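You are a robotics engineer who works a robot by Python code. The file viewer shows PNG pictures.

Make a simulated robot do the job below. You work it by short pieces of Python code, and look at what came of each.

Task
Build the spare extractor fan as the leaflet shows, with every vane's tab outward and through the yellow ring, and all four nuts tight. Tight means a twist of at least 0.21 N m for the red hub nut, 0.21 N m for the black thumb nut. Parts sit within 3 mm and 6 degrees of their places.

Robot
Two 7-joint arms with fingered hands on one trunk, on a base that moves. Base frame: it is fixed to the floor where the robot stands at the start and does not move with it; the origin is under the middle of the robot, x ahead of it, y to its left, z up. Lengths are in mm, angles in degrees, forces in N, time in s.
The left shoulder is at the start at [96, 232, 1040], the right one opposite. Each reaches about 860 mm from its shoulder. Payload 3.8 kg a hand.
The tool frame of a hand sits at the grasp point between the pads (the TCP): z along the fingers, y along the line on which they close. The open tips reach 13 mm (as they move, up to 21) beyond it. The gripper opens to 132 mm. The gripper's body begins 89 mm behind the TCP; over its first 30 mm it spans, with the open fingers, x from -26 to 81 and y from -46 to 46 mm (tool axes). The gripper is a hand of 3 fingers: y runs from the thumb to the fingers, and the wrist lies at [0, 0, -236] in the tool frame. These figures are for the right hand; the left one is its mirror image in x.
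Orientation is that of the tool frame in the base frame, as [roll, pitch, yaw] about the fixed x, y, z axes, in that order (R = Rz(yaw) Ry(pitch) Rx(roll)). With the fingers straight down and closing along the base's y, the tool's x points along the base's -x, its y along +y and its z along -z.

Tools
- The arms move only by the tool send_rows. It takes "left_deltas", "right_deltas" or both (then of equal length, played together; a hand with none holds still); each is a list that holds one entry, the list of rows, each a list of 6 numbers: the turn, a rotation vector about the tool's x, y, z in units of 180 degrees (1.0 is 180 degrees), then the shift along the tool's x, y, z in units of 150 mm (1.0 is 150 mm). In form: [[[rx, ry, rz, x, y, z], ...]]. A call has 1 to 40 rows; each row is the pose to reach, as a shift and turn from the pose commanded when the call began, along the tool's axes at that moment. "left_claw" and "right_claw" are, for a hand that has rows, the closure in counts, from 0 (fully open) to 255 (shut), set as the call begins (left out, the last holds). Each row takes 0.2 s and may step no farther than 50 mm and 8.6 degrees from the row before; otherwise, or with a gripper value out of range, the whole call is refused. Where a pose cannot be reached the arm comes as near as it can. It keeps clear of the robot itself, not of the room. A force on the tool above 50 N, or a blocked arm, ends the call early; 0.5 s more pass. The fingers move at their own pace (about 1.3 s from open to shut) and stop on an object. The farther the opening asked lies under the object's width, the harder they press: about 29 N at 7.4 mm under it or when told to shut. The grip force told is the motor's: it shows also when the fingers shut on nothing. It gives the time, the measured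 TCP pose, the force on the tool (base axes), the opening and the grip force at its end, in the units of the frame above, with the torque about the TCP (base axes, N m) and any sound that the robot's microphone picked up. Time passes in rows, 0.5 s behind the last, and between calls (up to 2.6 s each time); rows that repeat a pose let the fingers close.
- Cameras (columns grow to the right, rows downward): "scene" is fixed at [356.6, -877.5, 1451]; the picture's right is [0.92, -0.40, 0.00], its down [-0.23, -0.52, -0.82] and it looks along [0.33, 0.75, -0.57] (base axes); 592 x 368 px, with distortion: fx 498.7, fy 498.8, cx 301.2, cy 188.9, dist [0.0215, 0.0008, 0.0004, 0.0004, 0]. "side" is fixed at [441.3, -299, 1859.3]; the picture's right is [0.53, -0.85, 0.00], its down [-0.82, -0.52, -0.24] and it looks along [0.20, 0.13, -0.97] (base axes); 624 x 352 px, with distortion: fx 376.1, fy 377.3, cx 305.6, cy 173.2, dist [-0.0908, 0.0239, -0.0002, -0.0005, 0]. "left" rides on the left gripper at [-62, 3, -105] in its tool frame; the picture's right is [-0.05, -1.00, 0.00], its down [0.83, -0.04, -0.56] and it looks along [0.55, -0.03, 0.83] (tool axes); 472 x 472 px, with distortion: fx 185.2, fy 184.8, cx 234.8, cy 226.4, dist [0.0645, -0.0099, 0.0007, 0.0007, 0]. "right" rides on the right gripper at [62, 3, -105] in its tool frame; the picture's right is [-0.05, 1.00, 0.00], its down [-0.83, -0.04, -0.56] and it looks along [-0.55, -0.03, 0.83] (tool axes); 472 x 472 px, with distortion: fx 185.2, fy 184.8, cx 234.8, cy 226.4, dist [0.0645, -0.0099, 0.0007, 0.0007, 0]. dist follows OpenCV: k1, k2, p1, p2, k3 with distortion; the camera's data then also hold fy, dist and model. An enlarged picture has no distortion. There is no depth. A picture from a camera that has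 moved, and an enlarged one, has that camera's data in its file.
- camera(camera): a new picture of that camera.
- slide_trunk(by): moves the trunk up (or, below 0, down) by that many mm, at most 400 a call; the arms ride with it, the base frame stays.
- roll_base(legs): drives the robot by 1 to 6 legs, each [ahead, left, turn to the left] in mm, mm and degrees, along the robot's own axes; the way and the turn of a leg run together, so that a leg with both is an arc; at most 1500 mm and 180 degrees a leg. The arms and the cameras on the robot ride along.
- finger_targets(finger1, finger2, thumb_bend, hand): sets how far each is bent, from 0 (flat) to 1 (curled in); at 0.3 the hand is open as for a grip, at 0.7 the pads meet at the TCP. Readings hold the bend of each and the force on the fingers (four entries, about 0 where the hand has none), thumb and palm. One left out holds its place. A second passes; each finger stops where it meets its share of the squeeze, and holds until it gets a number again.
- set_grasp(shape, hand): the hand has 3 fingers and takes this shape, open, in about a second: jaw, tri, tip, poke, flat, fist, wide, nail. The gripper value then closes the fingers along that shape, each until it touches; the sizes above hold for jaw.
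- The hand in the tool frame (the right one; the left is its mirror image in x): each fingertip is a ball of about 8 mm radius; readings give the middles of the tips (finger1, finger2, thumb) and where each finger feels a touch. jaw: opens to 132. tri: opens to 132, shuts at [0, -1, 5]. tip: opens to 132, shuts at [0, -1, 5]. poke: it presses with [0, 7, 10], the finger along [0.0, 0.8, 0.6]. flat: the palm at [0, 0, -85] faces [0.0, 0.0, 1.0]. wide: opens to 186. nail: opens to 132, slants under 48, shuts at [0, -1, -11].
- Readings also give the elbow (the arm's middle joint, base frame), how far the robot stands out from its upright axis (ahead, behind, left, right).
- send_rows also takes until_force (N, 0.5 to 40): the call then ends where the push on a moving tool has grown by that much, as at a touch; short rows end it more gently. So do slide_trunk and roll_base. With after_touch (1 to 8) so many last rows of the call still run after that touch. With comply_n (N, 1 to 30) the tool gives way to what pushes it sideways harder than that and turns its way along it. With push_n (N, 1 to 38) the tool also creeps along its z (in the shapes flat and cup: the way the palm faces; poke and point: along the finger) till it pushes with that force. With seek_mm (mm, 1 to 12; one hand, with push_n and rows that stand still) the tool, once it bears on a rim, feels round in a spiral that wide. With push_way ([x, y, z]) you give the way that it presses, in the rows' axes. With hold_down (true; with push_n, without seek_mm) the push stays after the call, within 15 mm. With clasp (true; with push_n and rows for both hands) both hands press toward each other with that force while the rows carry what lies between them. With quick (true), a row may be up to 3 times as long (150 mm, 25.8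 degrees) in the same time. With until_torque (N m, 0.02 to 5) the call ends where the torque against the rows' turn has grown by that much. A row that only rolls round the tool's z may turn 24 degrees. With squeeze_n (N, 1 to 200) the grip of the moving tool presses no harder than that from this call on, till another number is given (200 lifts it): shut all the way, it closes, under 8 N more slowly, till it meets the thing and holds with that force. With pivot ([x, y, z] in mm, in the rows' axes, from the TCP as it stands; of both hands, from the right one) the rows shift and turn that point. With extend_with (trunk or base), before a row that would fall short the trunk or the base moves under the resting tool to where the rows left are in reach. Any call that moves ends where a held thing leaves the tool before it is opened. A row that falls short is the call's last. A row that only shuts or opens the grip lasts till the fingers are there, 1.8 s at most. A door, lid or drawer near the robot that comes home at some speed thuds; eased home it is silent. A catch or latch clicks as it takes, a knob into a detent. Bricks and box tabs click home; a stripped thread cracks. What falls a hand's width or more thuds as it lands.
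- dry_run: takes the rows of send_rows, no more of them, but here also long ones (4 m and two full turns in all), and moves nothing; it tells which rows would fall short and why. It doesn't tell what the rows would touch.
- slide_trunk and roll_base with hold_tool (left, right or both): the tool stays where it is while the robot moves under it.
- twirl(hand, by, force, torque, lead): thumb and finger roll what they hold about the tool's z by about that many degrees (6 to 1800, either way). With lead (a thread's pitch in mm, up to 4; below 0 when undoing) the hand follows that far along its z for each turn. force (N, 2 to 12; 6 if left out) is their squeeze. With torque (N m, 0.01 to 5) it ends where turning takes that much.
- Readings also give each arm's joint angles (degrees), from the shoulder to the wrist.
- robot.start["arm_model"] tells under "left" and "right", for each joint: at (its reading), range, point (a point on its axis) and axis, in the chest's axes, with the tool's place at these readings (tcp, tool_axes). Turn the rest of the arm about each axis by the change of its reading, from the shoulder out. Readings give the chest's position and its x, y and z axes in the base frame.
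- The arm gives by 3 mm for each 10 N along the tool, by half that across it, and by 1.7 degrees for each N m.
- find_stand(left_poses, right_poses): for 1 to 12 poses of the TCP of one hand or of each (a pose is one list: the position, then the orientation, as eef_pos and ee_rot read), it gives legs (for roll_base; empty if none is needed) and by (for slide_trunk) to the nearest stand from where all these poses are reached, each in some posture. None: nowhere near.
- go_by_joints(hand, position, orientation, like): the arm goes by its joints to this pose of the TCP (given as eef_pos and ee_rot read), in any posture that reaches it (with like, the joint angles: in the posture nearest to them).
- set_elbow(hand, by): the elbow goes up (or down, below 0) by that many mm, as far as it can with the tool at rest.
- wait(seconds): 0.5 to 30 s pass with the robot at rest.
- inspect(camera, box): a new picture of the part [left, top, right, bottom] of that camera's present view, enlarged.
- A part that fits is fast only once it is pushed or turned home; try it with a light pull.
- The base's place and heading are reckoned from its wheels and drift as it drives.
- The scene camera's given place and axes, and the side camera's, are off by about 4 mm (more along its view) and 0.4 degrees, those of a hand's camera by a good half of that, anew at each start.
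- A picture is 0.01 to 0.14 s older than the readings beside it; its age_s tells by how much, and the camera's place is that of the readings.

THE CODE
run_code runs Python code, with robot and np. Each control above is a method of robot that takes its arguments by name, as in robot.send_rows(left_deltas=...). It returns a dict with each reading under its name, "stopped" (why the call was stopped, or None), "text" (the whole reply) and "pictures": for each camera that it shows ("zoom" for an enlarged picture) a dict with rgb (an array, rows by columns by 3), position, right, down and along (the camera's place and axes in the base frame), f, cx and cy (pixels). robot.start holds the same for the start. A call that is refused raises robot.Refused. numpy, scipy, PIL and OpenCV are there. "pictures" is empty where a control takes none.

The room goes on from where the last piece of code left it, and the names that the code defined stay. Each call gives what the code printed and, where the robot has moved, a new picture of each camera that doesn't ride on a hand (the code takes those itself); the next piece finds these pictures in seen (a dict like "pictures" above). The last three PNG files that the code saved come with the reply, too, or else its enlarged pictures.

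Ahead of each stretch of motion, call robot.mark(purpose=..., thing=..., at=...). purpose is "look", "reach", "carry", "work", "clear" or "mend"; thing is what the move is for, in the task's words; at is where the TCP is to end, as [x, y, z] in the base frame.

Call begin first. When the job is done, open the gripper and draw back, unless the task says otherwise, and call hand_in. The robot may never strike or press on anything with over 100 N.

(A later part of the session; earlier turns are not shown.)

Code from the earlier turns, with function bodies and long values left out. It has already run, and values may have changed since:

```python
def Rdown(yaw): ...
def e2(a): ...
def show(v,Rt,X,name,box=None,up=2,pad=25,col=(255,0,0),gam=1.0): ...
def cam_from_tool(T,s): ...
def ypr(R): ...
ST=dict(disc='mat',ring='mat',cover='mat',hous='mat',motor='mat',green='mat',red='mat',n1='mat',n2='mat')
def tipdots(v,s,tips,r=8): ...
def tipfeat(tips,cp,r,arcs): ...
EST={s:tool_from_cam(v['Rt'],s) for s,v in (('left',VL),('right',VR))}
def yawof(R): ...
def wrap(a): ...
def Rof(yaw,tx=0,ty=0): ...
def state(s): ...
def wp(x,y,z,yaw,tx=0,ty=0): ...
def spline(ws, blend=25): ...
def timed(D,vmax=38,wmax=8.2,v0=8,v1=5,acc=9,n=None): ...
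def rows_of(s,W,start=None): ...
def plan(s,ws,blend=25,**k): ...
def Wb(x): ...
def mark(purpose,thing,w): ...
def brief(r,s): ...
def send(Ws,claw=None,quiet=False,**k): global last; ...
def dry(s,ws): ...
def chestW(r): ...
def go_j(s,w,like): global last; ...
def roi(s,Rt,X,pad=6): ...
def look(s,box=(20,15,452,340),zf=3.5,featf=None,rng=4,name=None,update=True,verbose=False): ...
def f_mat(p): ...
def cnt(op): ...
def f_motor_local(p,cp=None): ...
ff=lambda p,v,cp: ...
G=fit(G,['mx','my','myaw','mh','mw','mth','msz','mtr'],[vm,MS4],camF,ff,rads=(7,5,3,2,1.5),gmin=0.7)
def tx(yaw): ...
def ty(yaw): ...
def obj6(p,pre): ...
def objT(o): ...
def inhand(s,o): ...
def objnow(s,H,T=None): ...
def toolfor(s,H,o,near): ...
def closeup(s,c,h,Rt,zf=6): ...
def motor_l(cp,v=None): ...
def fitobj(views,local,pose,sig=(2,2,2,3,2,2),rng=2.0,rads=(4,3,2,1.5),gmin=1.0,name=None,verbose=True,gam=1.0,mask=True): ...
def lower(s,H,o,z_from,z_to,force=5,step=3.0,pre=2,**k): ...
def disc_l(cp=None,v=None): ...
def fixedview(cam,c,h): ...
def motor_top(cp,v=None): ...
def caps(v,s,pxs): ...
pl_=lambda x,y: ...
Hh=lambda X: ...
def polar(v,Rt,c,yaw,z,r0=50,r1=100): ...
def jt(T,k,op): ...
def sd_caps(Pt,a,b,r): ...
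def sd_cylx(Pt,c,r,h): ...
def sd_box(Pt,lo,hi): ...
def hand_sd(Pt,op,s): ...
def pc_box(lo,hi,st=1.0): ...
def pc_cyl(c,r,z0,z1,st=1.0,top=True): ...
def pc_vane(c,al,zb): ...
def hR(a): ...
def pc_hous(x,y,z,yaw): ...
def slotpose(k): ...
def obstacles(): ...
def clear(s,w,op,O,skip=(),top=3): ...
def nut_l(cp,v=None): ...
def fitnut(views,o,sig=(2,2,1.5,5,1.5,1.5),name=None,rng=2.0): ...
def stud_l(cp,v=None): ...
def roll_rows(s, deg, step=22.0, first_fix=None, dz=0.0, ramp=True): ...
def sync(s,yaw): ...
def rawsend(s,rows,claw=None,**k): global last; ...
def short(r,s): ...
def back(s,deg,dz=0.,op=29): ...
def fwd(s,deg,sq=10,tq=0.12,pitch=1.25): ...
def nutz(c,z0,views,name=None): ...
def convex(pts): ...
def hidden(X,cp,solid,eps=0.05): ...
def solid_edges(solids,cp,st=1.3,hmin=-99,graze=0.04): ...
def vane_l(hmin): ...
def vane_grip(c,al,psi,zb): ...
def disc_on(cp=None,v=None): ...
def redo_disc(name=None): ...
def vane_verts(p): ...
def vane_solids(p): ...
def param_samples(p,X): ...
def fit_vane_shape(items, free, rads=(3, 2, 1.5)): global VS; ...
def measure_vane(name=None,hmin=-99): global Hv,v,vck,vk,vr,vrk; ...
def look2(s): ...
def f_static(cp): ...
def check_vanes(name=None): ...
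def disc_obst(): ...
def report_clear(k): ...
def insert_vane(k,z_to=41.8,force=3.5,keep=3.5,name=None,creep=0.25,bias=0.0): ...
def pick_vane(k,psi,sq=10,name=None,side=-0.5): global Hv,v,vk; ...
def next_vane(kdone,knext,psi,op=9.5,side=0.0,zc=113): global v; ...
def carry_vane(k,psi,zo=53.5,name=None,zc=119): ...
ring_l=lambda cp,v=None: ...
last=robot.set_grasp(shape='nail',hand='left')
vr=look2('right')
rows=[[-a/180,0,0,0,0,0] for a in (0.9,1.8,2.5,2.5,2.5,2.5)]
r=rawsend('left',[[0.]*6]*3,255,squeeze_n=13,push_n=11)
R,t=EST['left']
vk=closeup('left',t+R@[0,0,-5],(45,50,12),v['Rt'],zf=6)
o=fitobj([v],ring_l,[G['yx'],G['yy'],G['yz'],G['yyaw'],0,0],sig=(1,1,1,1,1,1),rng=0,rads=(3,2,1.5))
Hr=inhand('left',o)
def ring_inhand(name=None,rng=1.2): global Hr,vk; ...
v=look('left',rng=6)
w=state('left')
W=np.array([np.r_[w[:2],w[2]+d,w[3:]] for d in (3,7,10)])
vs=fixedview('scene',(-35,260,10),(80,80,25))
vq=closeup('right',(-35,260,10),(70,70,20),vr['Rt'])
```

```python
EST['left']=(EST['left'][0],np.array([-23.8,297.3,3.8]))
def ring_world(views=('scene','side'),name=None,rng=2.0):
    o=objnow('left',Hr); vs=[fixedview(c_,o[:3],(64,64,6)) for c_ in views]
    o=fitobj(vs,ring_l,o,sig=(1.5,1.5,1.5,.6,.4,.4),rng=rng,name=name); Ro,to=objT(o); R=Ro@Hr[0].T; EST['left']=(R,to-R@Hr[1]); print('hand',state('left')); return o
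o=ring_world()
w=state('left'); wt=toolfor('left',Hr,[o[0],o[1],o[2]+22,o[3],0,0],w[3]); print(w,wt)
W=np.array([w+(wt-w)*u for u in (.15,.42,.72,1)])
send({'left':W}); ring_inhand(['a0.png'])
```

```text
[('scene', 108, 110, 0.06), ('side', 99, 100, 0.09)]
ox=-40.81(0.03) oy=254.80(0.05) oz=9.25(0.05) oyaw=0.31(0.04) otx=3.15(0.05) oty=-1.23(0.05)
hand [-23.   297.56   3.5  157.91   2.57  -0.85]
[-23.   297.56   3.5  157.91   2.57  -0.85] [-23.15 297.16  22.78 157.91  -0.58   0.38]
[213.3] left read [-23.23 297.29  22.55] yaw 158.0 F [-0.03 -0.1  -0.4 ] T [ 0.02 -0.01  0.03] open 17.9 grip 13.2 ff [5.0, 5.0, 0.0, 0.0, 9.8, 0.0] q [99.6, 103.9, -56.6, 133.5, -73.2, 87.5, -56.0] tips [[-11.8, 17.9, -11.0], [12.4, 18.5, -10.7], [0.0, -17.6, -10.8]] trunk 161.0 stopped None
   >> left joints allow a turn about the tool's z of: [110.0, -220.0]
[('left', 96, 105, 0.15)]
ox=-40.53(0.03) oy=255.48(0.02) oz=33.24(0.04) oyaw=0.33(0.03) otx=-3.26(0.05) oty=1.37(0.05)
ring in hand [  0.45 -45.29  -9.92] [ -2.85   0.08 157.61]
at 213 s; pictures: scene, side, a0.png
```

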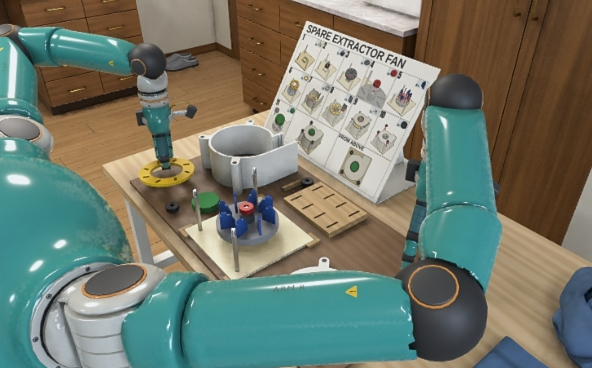

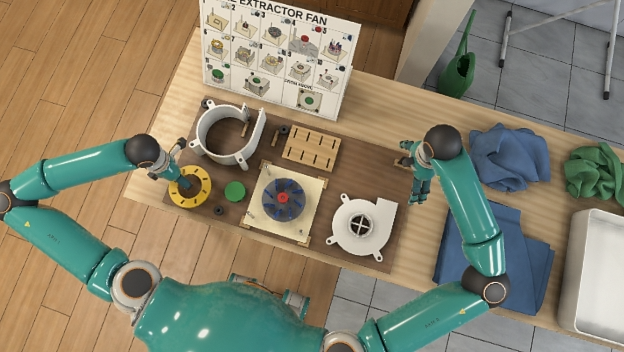

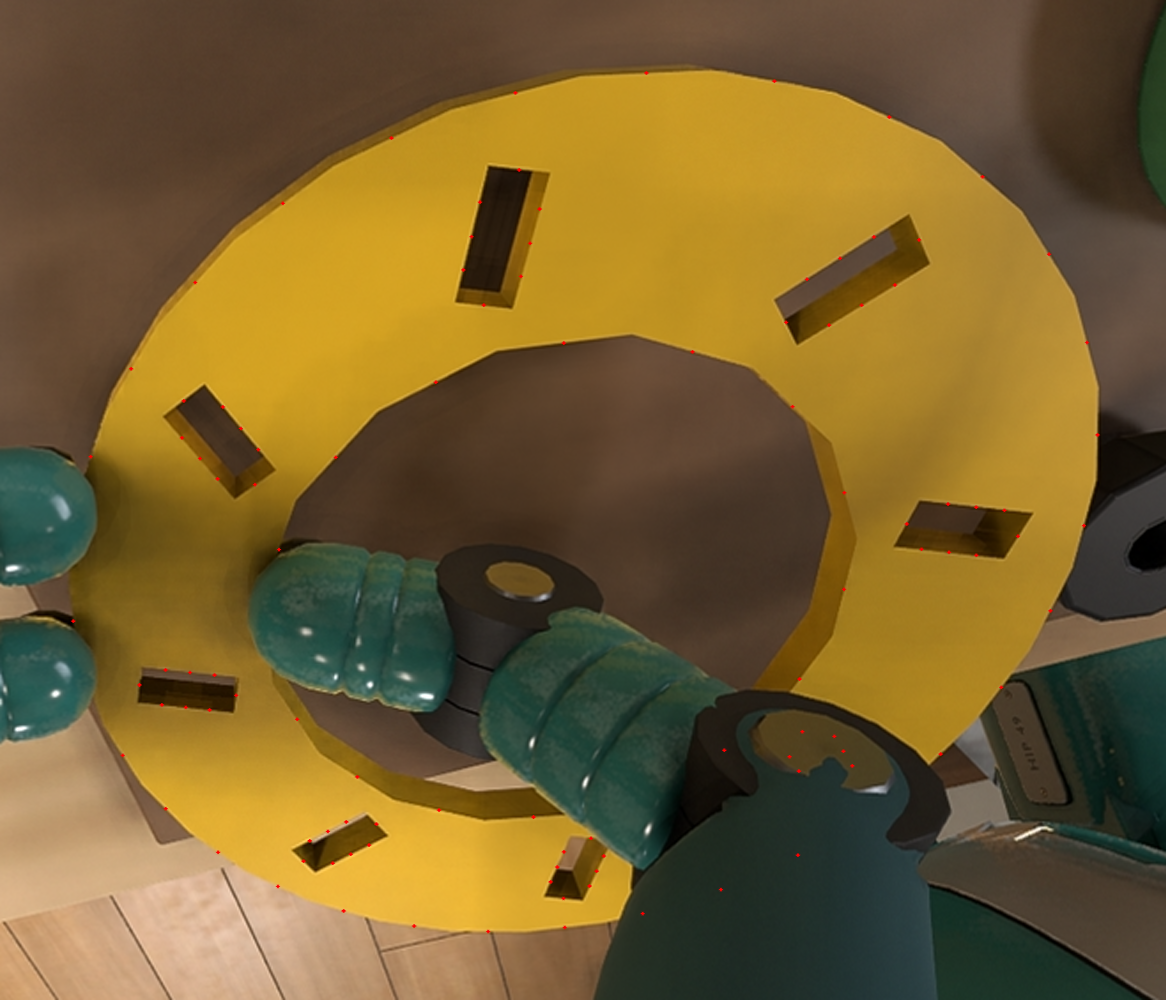

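```python
H0=Hr; last=robot.wait(seconds=1.5); brief(last,'left'); ring_inhand(['a0.png'])
for H in (H0,Hr):
    print([round(float((H[1]+H[0]@(e2(67.5)*r_))[2]),2) for r_ in (34,58)])
```

```text
[214.8] left read [-23.35 297.22  22.25] yaw 158.0 F [ 0.41 -0.   -1.  ] T [ 0.03 -0.01  0.05] open 17.9 grip 13.3 ff [5.0, 5.0, 0.0, 0.1, 9.8, 0.1] q [99.5, 103.9, -56.6, 133.5, -73.3, 87.5, -56.0] tips [[-11.8, 17.9, -11.0], [12.4, 18.5, -10.7], [0.0, -17.6, -10.8]] trunk 161.0 stopped None
[('left', 97, 106, 0.15)]
ox=-40.52(0.03) oy=255.48(0.02) oz=33.25(0.04) oyaw=0.33(0.03) otx=-3.26(0.05) oty=1.35(0.05)
ring in hand [  0.44 -45.28  -9.93] [ -2.84   0.1  157.61]
[-8.23, -7.03]
[-8.24, -7.05]
at 215 s; pictures: scene, side, a0.png
```

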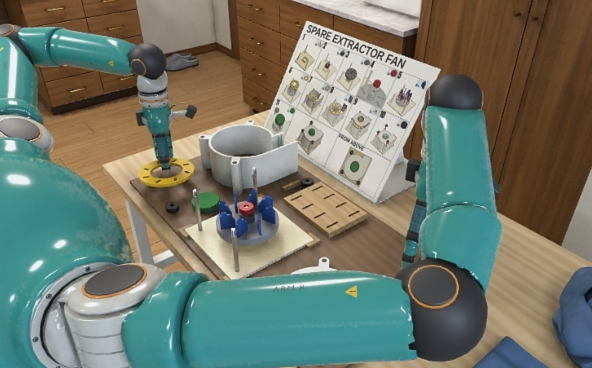

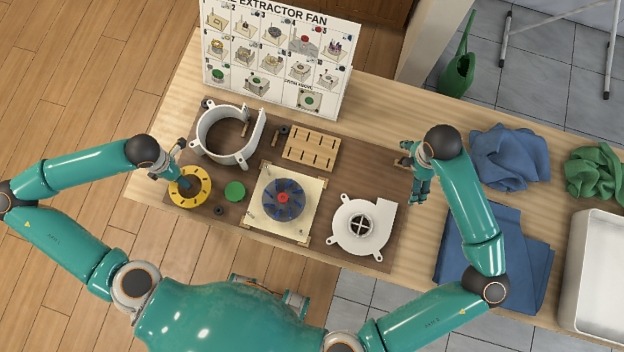

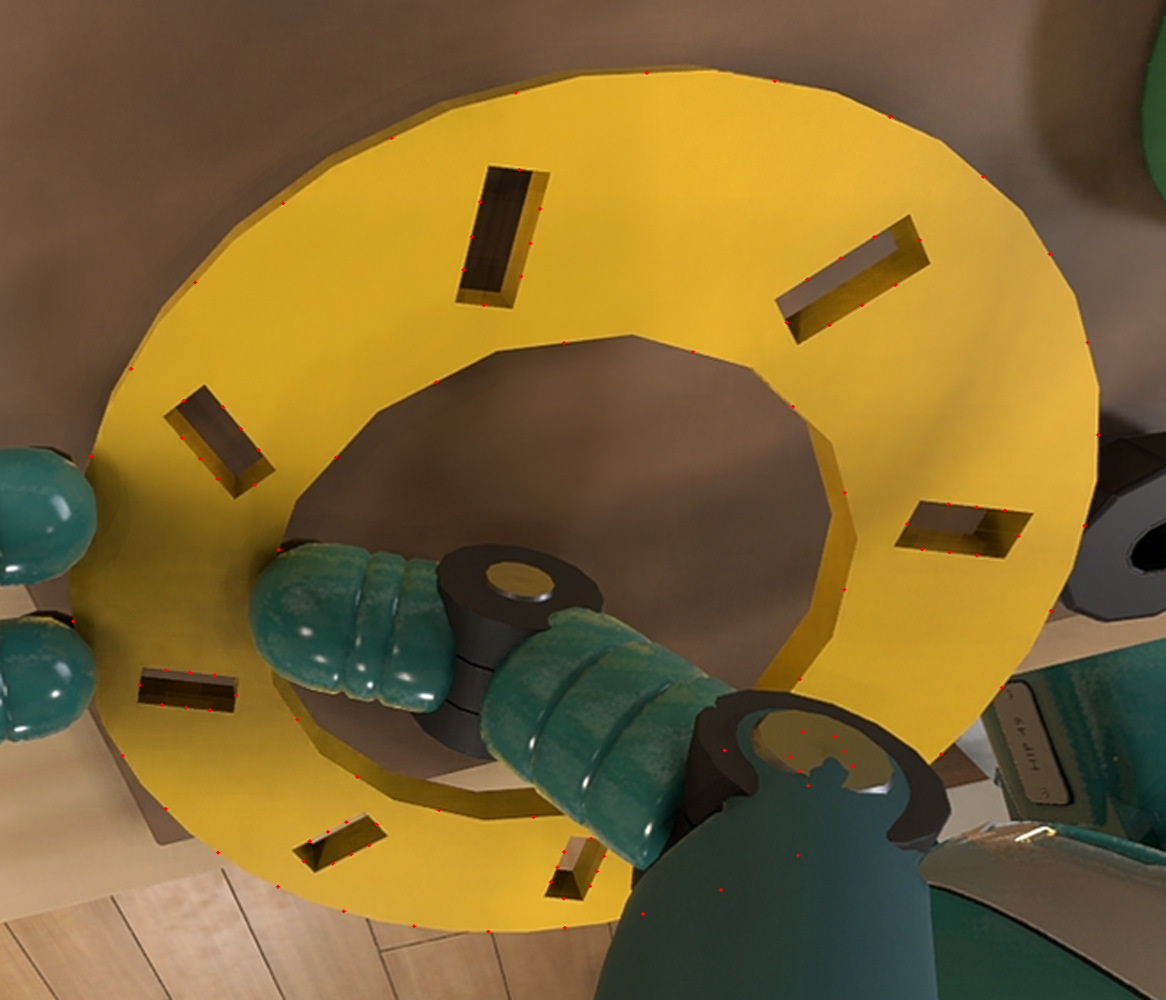

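```python
o=ring_world(); w=state('left'); yw=G['dyaw']+45
ws=[toolfor('left',Hr,p_,n_) for p_,n_ in (([o[0],o[1],110,o[3]+4,0,0],160),([G['dx'],G['dy'],110,yw,0,0],201),([G['dx'],G['dy'],85,yw,0,0],201))]
W=plan('left',ws,blend=[70,22],vmax=26,v0=3,v1=2.5,acc=4.5)
O={'post'+a:pc_cyl((G[a+'x'],G[a+'y']),4,60,94.4) for a in 'ABC'}; O['hous']=pc_hous(G['hx'],G['hy'],G['hz'],G['hyaw'])
def ringclear(w):
    R=Rof(*w[3:]); Ro=R@Hr[0]; to=R@Hr[1]+w[:3]; out=[]
    for k,X in O.items():
        P=(X-to)@Ro; d=np.hypot(np.maximum(np.hypot(P[:,0],P[:,1])-59,0),np.maximum(np.abs(P[:,2]+4)-4,0)); out.append((round(d.min(),1),k))
    return min(out)
print(len(W),min(ringclear(x) for x in W),W[-1])
dry('left',ws)
```

```text
[('scene', 111, 112, 0.05), ('side', 101, 103, 0.05)]
ox=-40.29(0.03) oy=256.29(0.04) oz=33.39(0.04) oyaw=0.34(0.04) otx=-3.10(0.04) oty=1.25(0.04)
hand [-22.91 298.01  23.07 157.92  -0.43   0.28]
19 (np.float64(7.6), 'postB') [-15.63  42.7   77.33 201.39   2.61   1.13]
every row is in reach
left fingertips at the last pose, as now bent (base frame): [[527.0, -96.0, 925.0], [508.0, -110.0, 926.0], [538.0, -131.0, 924.0]]
at 215 s; pictures: scene, side, 1636_zoom.png, 1637_zoom.png
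```

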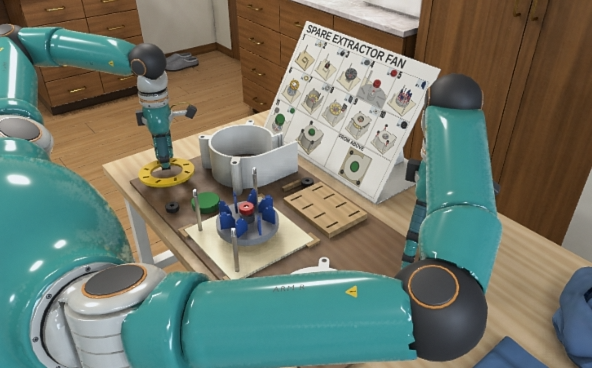

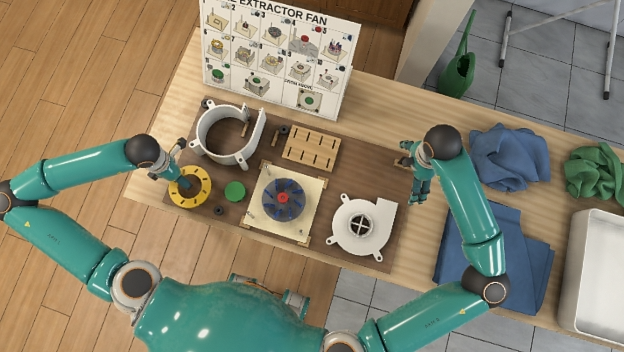

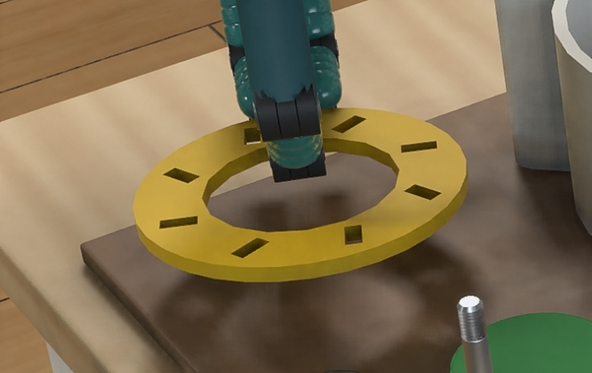

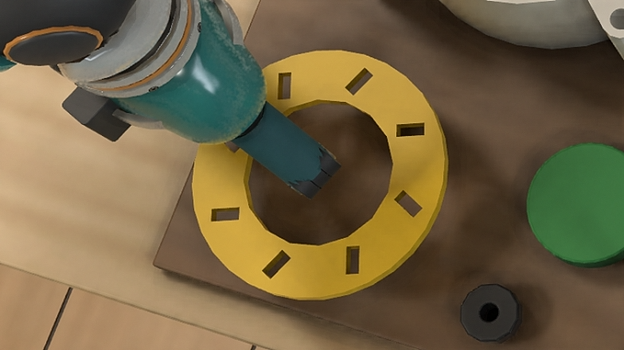

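```python
ws=[toolfor('left',Hr,p_,n_) for p_,n_ in (([o[0],o[1],118,o[3]+4,0,0],160),([G['dx'],G['dy'],118,yw,0,0],201),([G['dx'],G['dy'],88,yw,0,0],201))]
W=plan('left',ws,blend=[75,26],vmax=27,v0=3,v1=2.5,acc=4.5); print(len(W),min(ringclear(x) for x in W))
mark('carry','yellow ring',ws[-1]-[0,0,15,0,0,0])
send({'left':W}); ring_inhand(['a0.png']); vr=look2('right')
o=ring_world(('scene','side'),name=['a1.png',None])
vq=closeup('right',(0,0,70),(64,64,24),vr['Rt']); show(vq,vq['Rt'],None,'a2.png',box=[0,0,3000,3000],up=None,gam=1.0)
```

```text
19 (np.float64(15.6), 'postB')
[219.0] left read [-15.88  42.41  81.45] yaw -158.5 F [ 0.05  0.19 -0.5 ] T [ 0.02 -0.01 -0.06] open 18.1 grip 13.2 ff [5.8, 5.4, 0.0, 0.0, 10.5, 0.0] q [127.7, 51.4, -65.4, 117.6, -70.3, 99.3, 28.3] tips [[-11.8, 17.9, -11.0], [12.2, 19.2, -12.1], [-0.5, -17.0, -11.8]] trunk 161.0 stopped None
   >> left joints allow a turn about the tool's z of: [200.0, -150.0]
[('left', 92, 104, 0.17)]
ox=0.63(0.02) oy=0.36(0.03) oz=89.59(0.04) oyaw=43.80(0.03) otx=-1.89(0.06) oty=-0.17(0.05)
ring in hand [  0.32 -44.84 -11.49] [ -4.66  -0.42 157.69]
right seen [ 150.3  -291.16  101.79  296.8     0.28    0.07] d_cmd [ 0.13  0.16  0.08  0.03 -0.02  0.01] d_read [-0.65  0.72  0.75] n=327 inl=0.68 sd=[0.01 0.02 0.01 0.1  0.06 0.08]
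[('scene', 93, 105, 0.04), ('side', 80, 106, 0.19)]
ox=0.03(0.03) oy=0.56(0.04) oz=91.50(0.04) oyaw=43.97(0.04) otx=-2.39(0.04) oty=0.04(0.04)
hand [-16.39  42.77  81.93 201.55   2.1    1.36]
at 219 s; pictures: scene, side, a0.png, a1.png, a2.png
```

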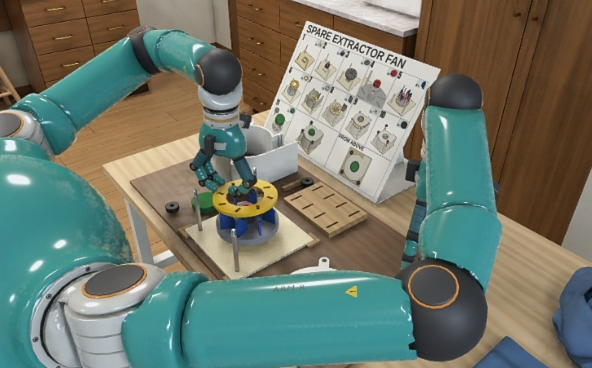

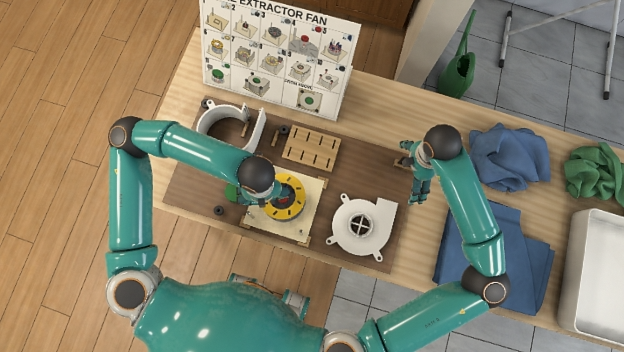

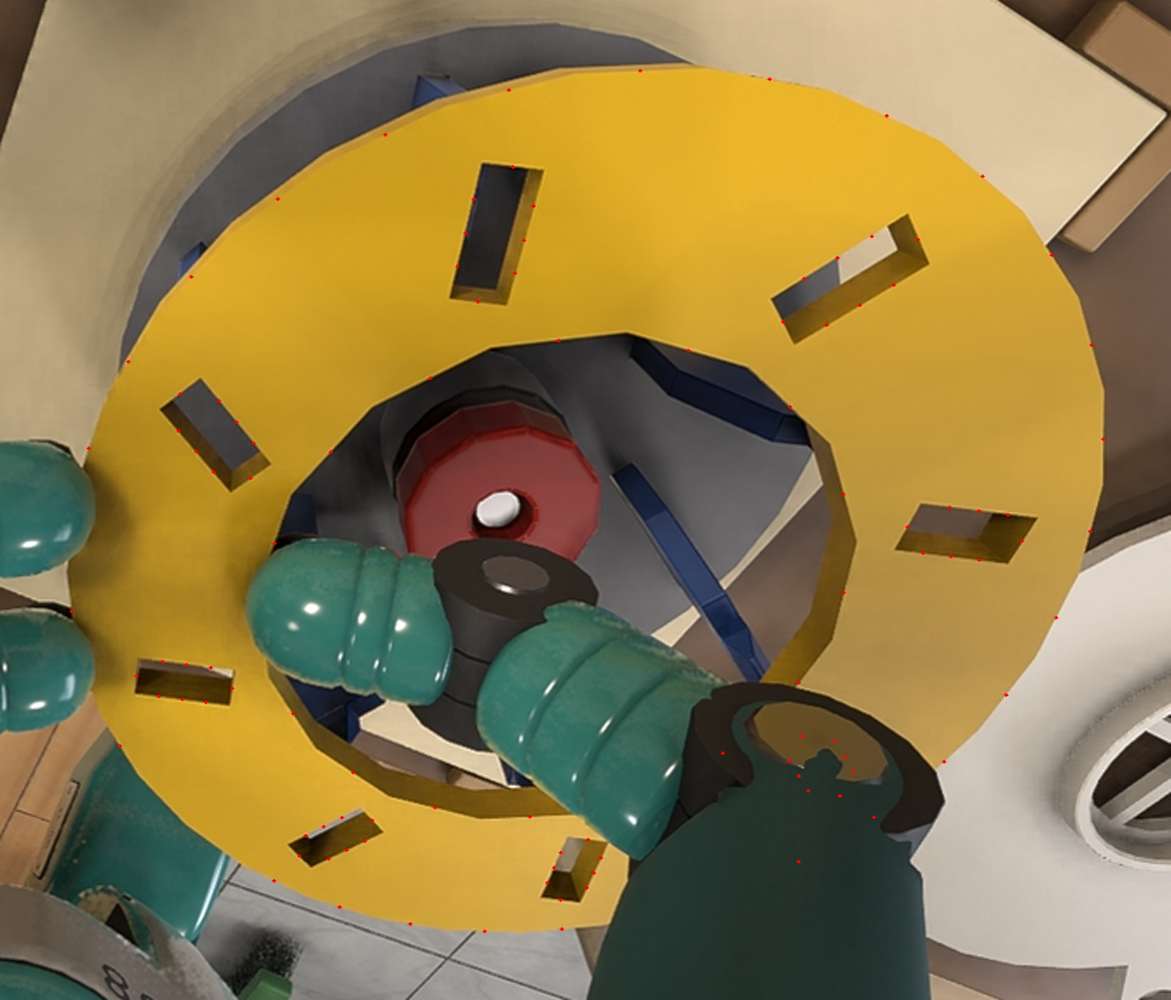

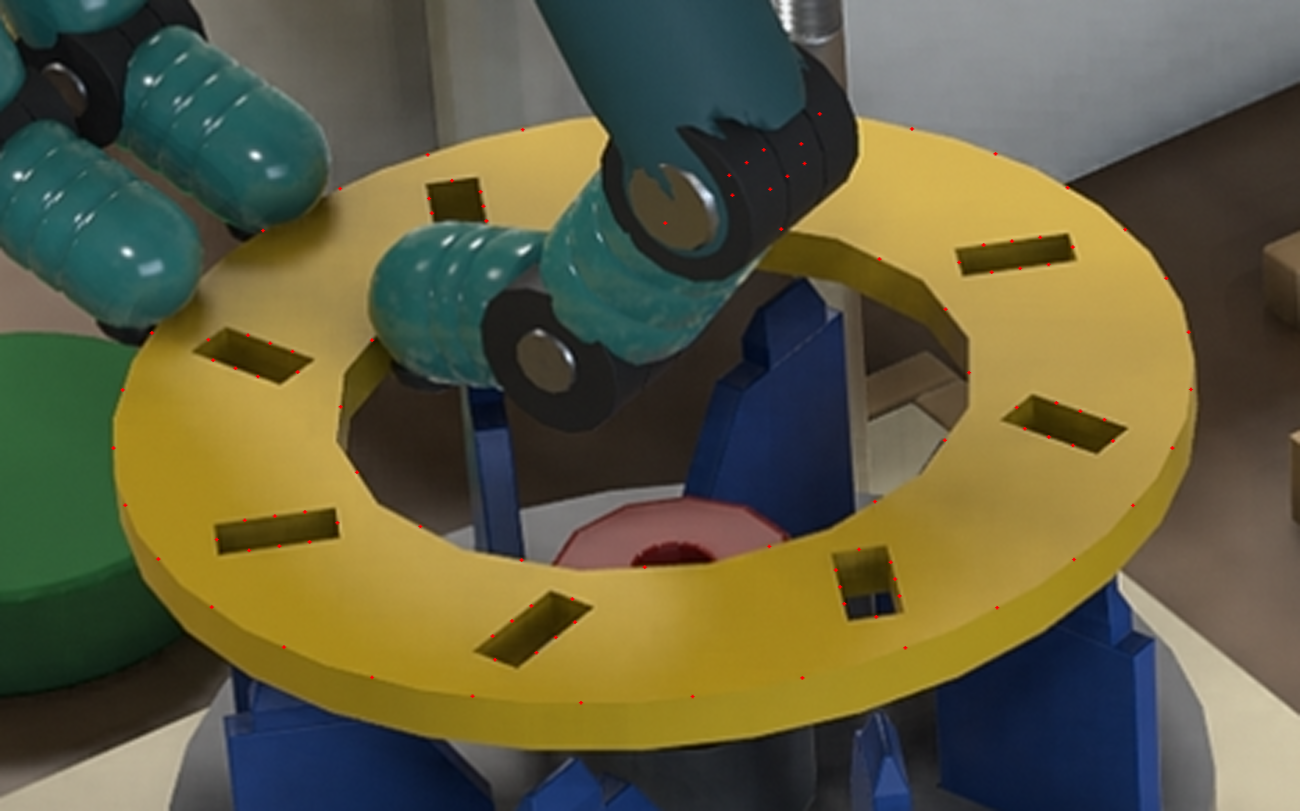

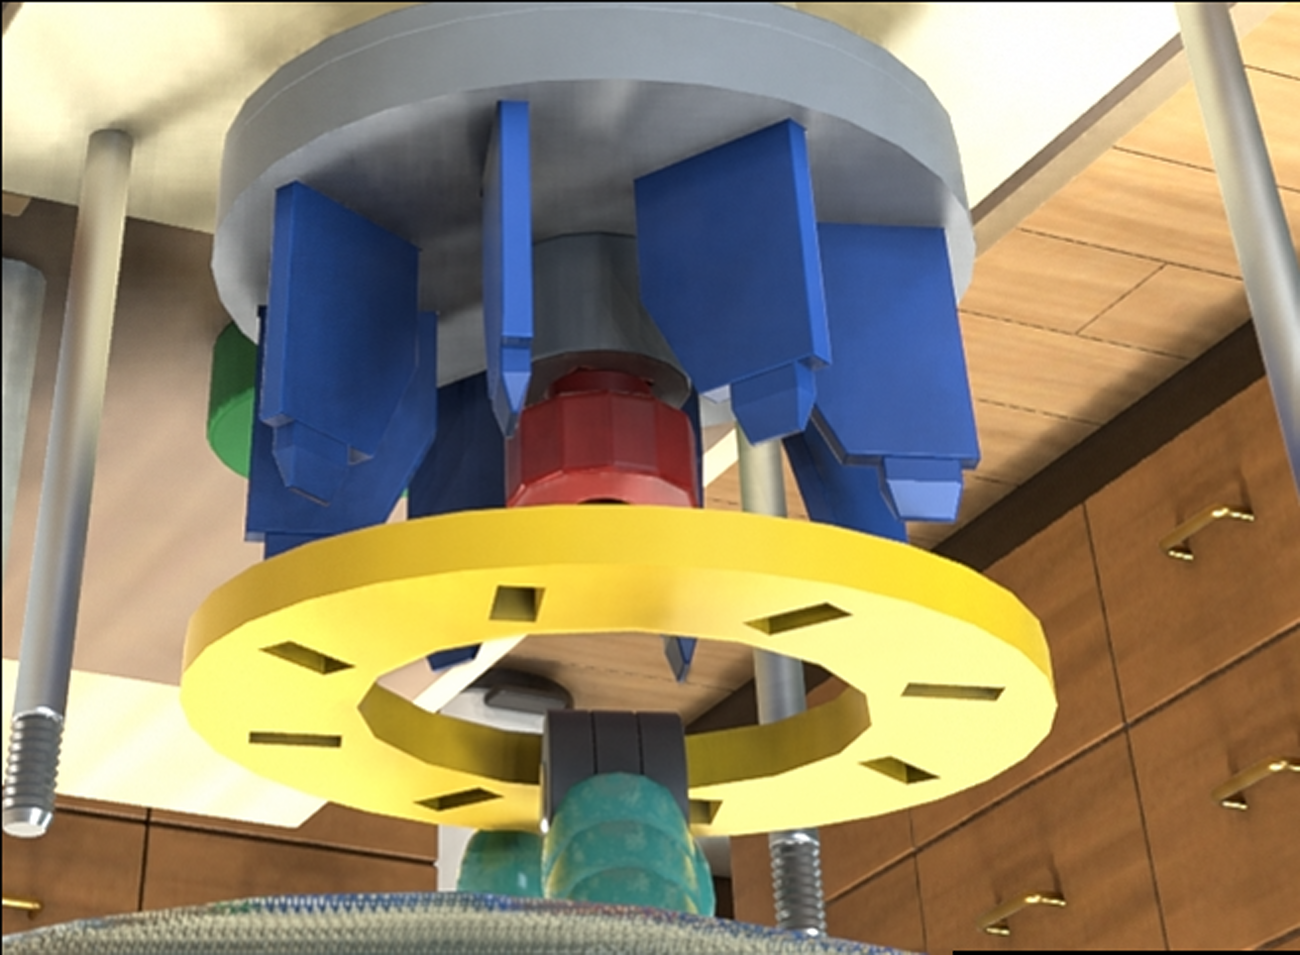

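```python
vqr=closeup('right',(0,0,90),(64,64,8),vr['Rt'])
o=objnow('left',Hr); vs_=[fixedview(c_,o[:3],(64,64,6)) for c_ in ('scene','side')]+[vqr]
o=fitobj(vs_,ring_l,o,sig=(1,1,1,.6,.6,.6),rng=0,rads=(3,2,1.5)); Ro,to=objT(o); R=Ro@Hr[0].T; EST['left']=(R,to-R@Hr[1])
tgt=[G['dx']-0.12,G['dy']-0.2,0,G['dyaw']+45.1,0,0]
r=lower('left',Hr,tgt,83.5,73.0,force=2.5,step=2.1,pre=3)
ring_inhand(); o=ring_world(('scene','side'),name=['a1.png','a0.png'])
vq=closeup('right',(0,0,65),(64,64,20),vr['Rt']); show(vq,vq['Rt'],None,'a2.png',box=[0,0,3000,3000],up=None,gam=1.0)
```

```text
[('scene', 92, 104, 0.27), ('side', 83, 107, 0.11), ('right', 79, 106, 0.89)]
ox=0.12(0.02) oy=0.63(0.03) oz=91.15(0.02) oyaw=43.94(0.04) otx=-2.59(0.03) oty=0.32(0.03)
[221.1] left read [-15.34  41.34  64.95] yaw -158.5 F [ 0.41 -0.   -0.7 ] T [0.   0.01 0.  ] open 18.1 grip 12.7 ff [5.6, 5.5, 0.1, 0.0, 10.5, 0.0] q [127.2, 49.6, -67.5, 117.6, -72.4, 99.9, 29.4] tips [[-11.8, 17.9, -11.0], [12.2, 19.2, -12.1], [-0.5, -17.0, -11.8]] trunk 161.0 stopped None
   >> left joints allow a turn about the tool's z of: [200.0, -150.0]
[('left', 96, 104, 0.11)]
ox=0.52(0.02) oy=-0.21(0.03) oz=73.01(0.04) oyaw=43.89(0.03) otx=-0.00(0.05) oty=0.04(0.05)
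ring in hand [  0.32 -44.82 -11.51] [ -4.65  -0.46 157.7 ]
[('scene', 98, 100, 0.05), ('side', 85, 112, 0.11)]
ox=0.85(0.03) oy=-0.12(0.04) oz=73.30(0.04) oyaw=43.97(0.04) otx=0.17(0.05) oty=-0.48(0.05)
hand [-15.49  42.45  65.46 201.61   4.66   0.81]
at 221 s; pictures: scene, side, a1.png, a0.png, a2.png
```

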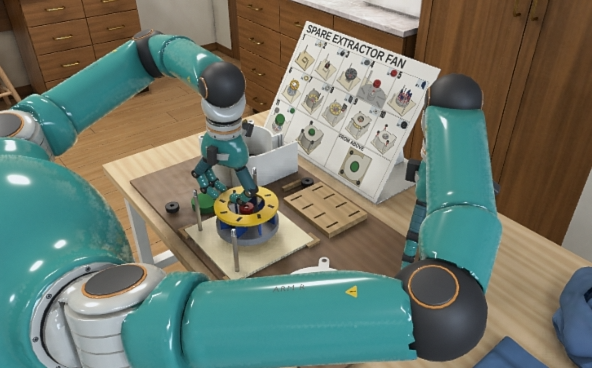

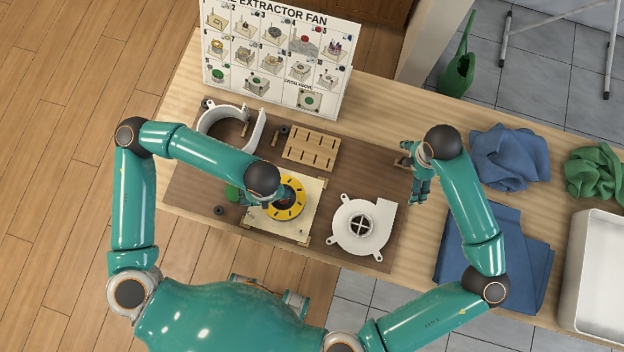

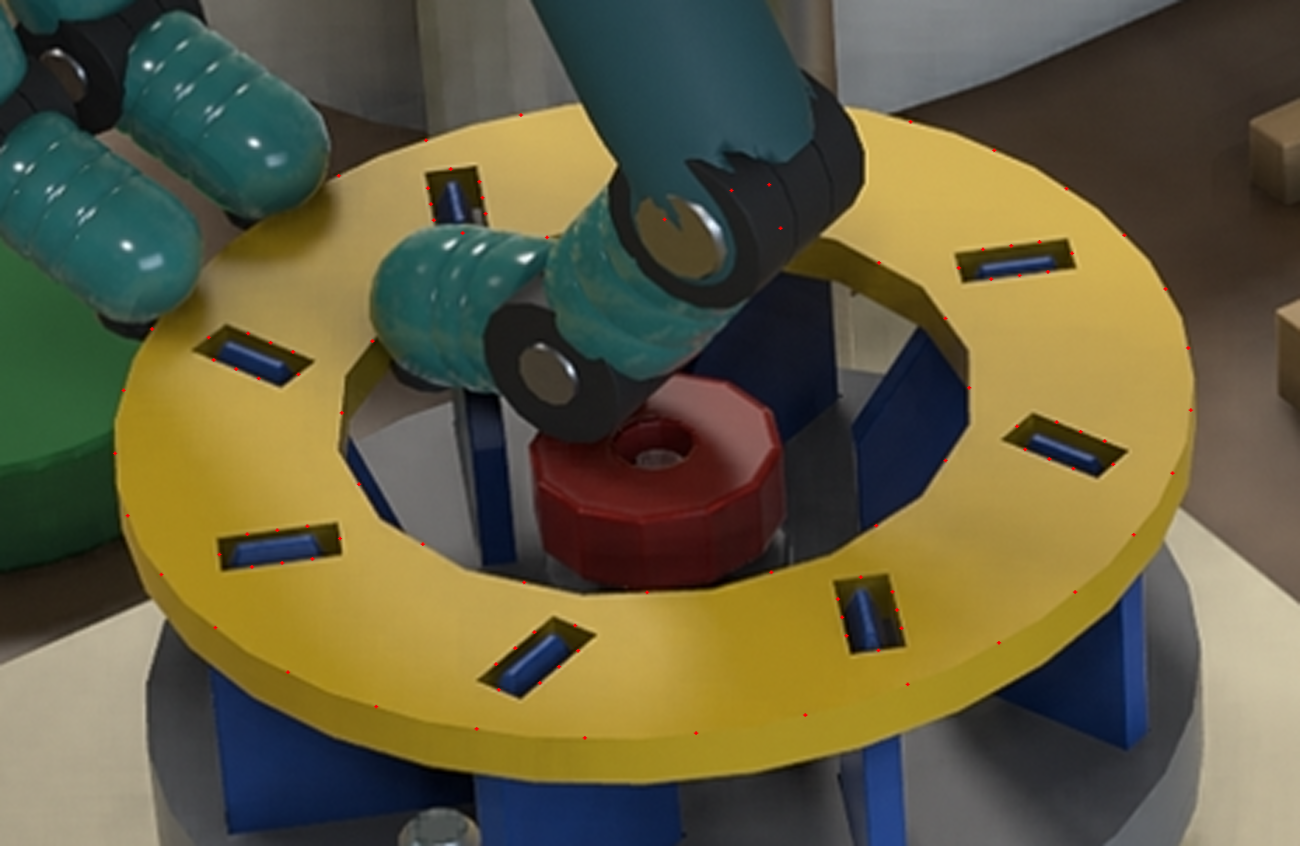

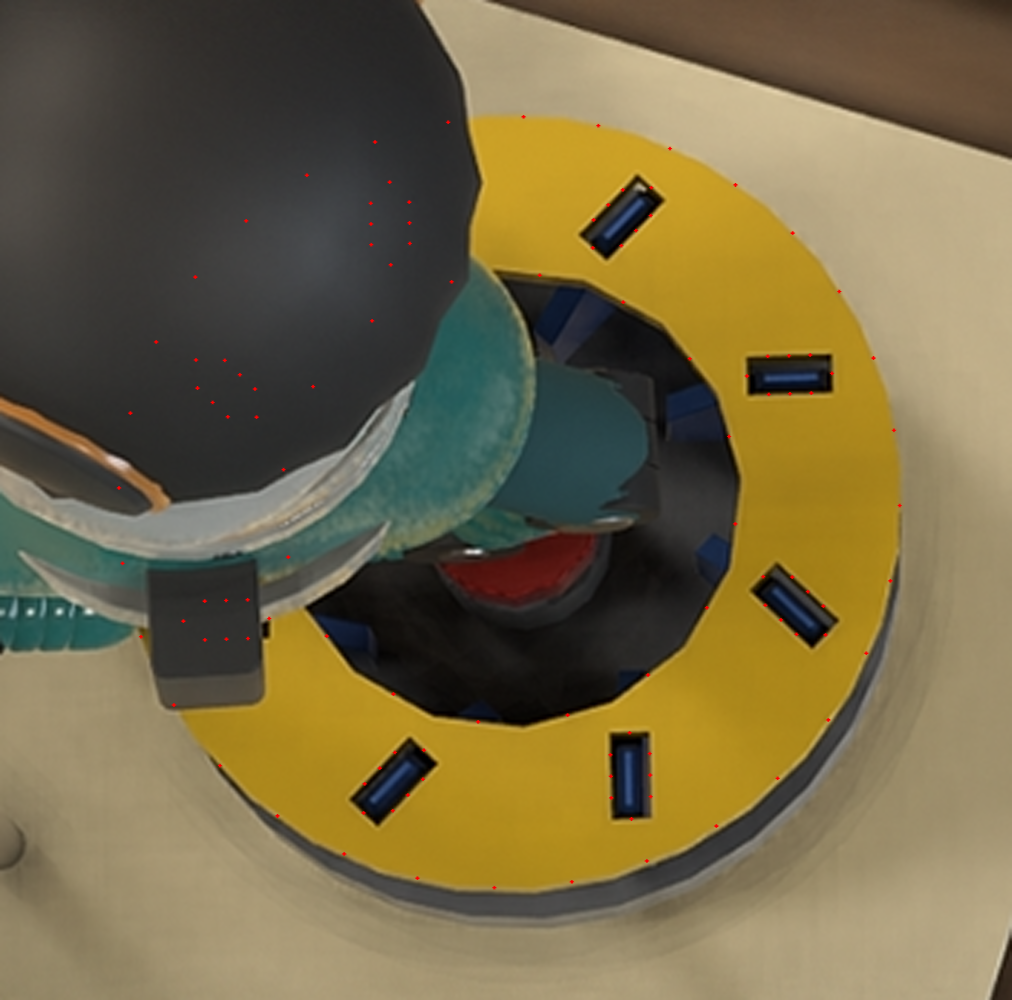

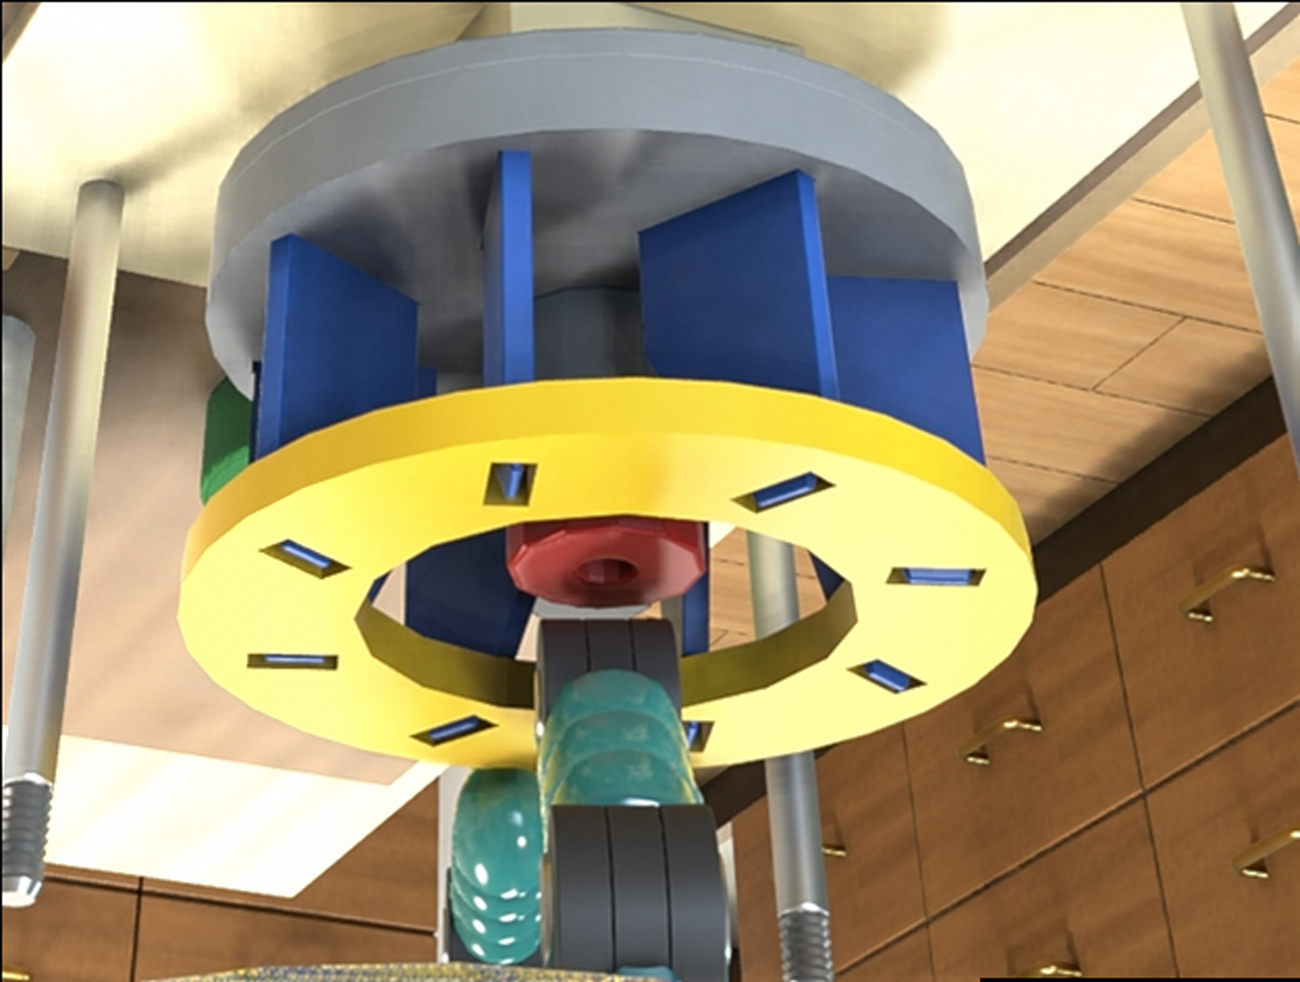

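```python
xs=np.arange(-115,115,0.5); X,Y=np.meshgrid(xs,xs); rr=np.hypot(X,Y); aa=np.degrees(np.arctan2(Y,X)); aa=np.where(aa<-23,aa+360,aa)
m=(aa<=270)&(rr<=hR(aa))&(rr>=hR(aa)-5)
m|=(X>=0)&(X<=88.3)&(Y>=-84)&(Y<=-79); m|=(X>=57)&(X<=88.3)&(Y>=-32)&(Y<=-27)
for b in 'ABC':
    c=np.array([G[b+'x'],G[b+'y']]); e=c/np.linalg.norm(c); u=(X-c[0])*e[0]+(Y-c[1])*e[1]; n=-(X-c[0])*e[1]+(Y-c[1])*e[0]
    m|=((np.hypot(u,n)<9)|((u<0)&(u>-40)&(abs(n)<9)&(rr>hR(aa)-2)))&(np.hypot(u,n)>4.85)
print('vol',m.sum()*.25*78/1000,'com',X[m].mean(),Y[m].mean())
HC=np.array([X[m].mean(),Y[m].mean()])
for aL in (90,97,105):
    pl=e2(aL)[:2]*(hR(aL)-2.5); print(aL,pl,'right U',pl[0]+(HC[0]-pl[0])*(-81.5-pl[1])/(HC[1]-pl[1]))
vh=fixedview('side',(130,210,50),(105,105,30)); show(vh,vh['Rt'],None,'a0.png',box=[0,0,3000,3000],up=None)
vh2=fixedview('scene',(130,210,35),(105,105,40)); show(vh2,vh2['Rt'],None,'a1.png',box=[0,0,3000,3000],up=None)
dry('right',[wp(150,-291,130,300),wp(135,128,130,360),wp(135,128,70,360),wp(135,128,185,360)])
```

```text
vol 286.4355 com -5.459595615766901 -1.8626523248689495
90 [ 0.  72.5] right U -11.306451539073514
97 [-8.88 72.31] right U -1.7883593429955278
105 [-18.96  70.77] right U 9.345834038478408
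every row is in reach
right fingertips at the last pose, as now bent (base frame): [[684.0, -65.0, 1017.0], [660.0, -69.0, 1017.0], [634.0, 78.0, 1018.0]]
at 221 s; pictures: scene, side, a0.png, a1.png
```

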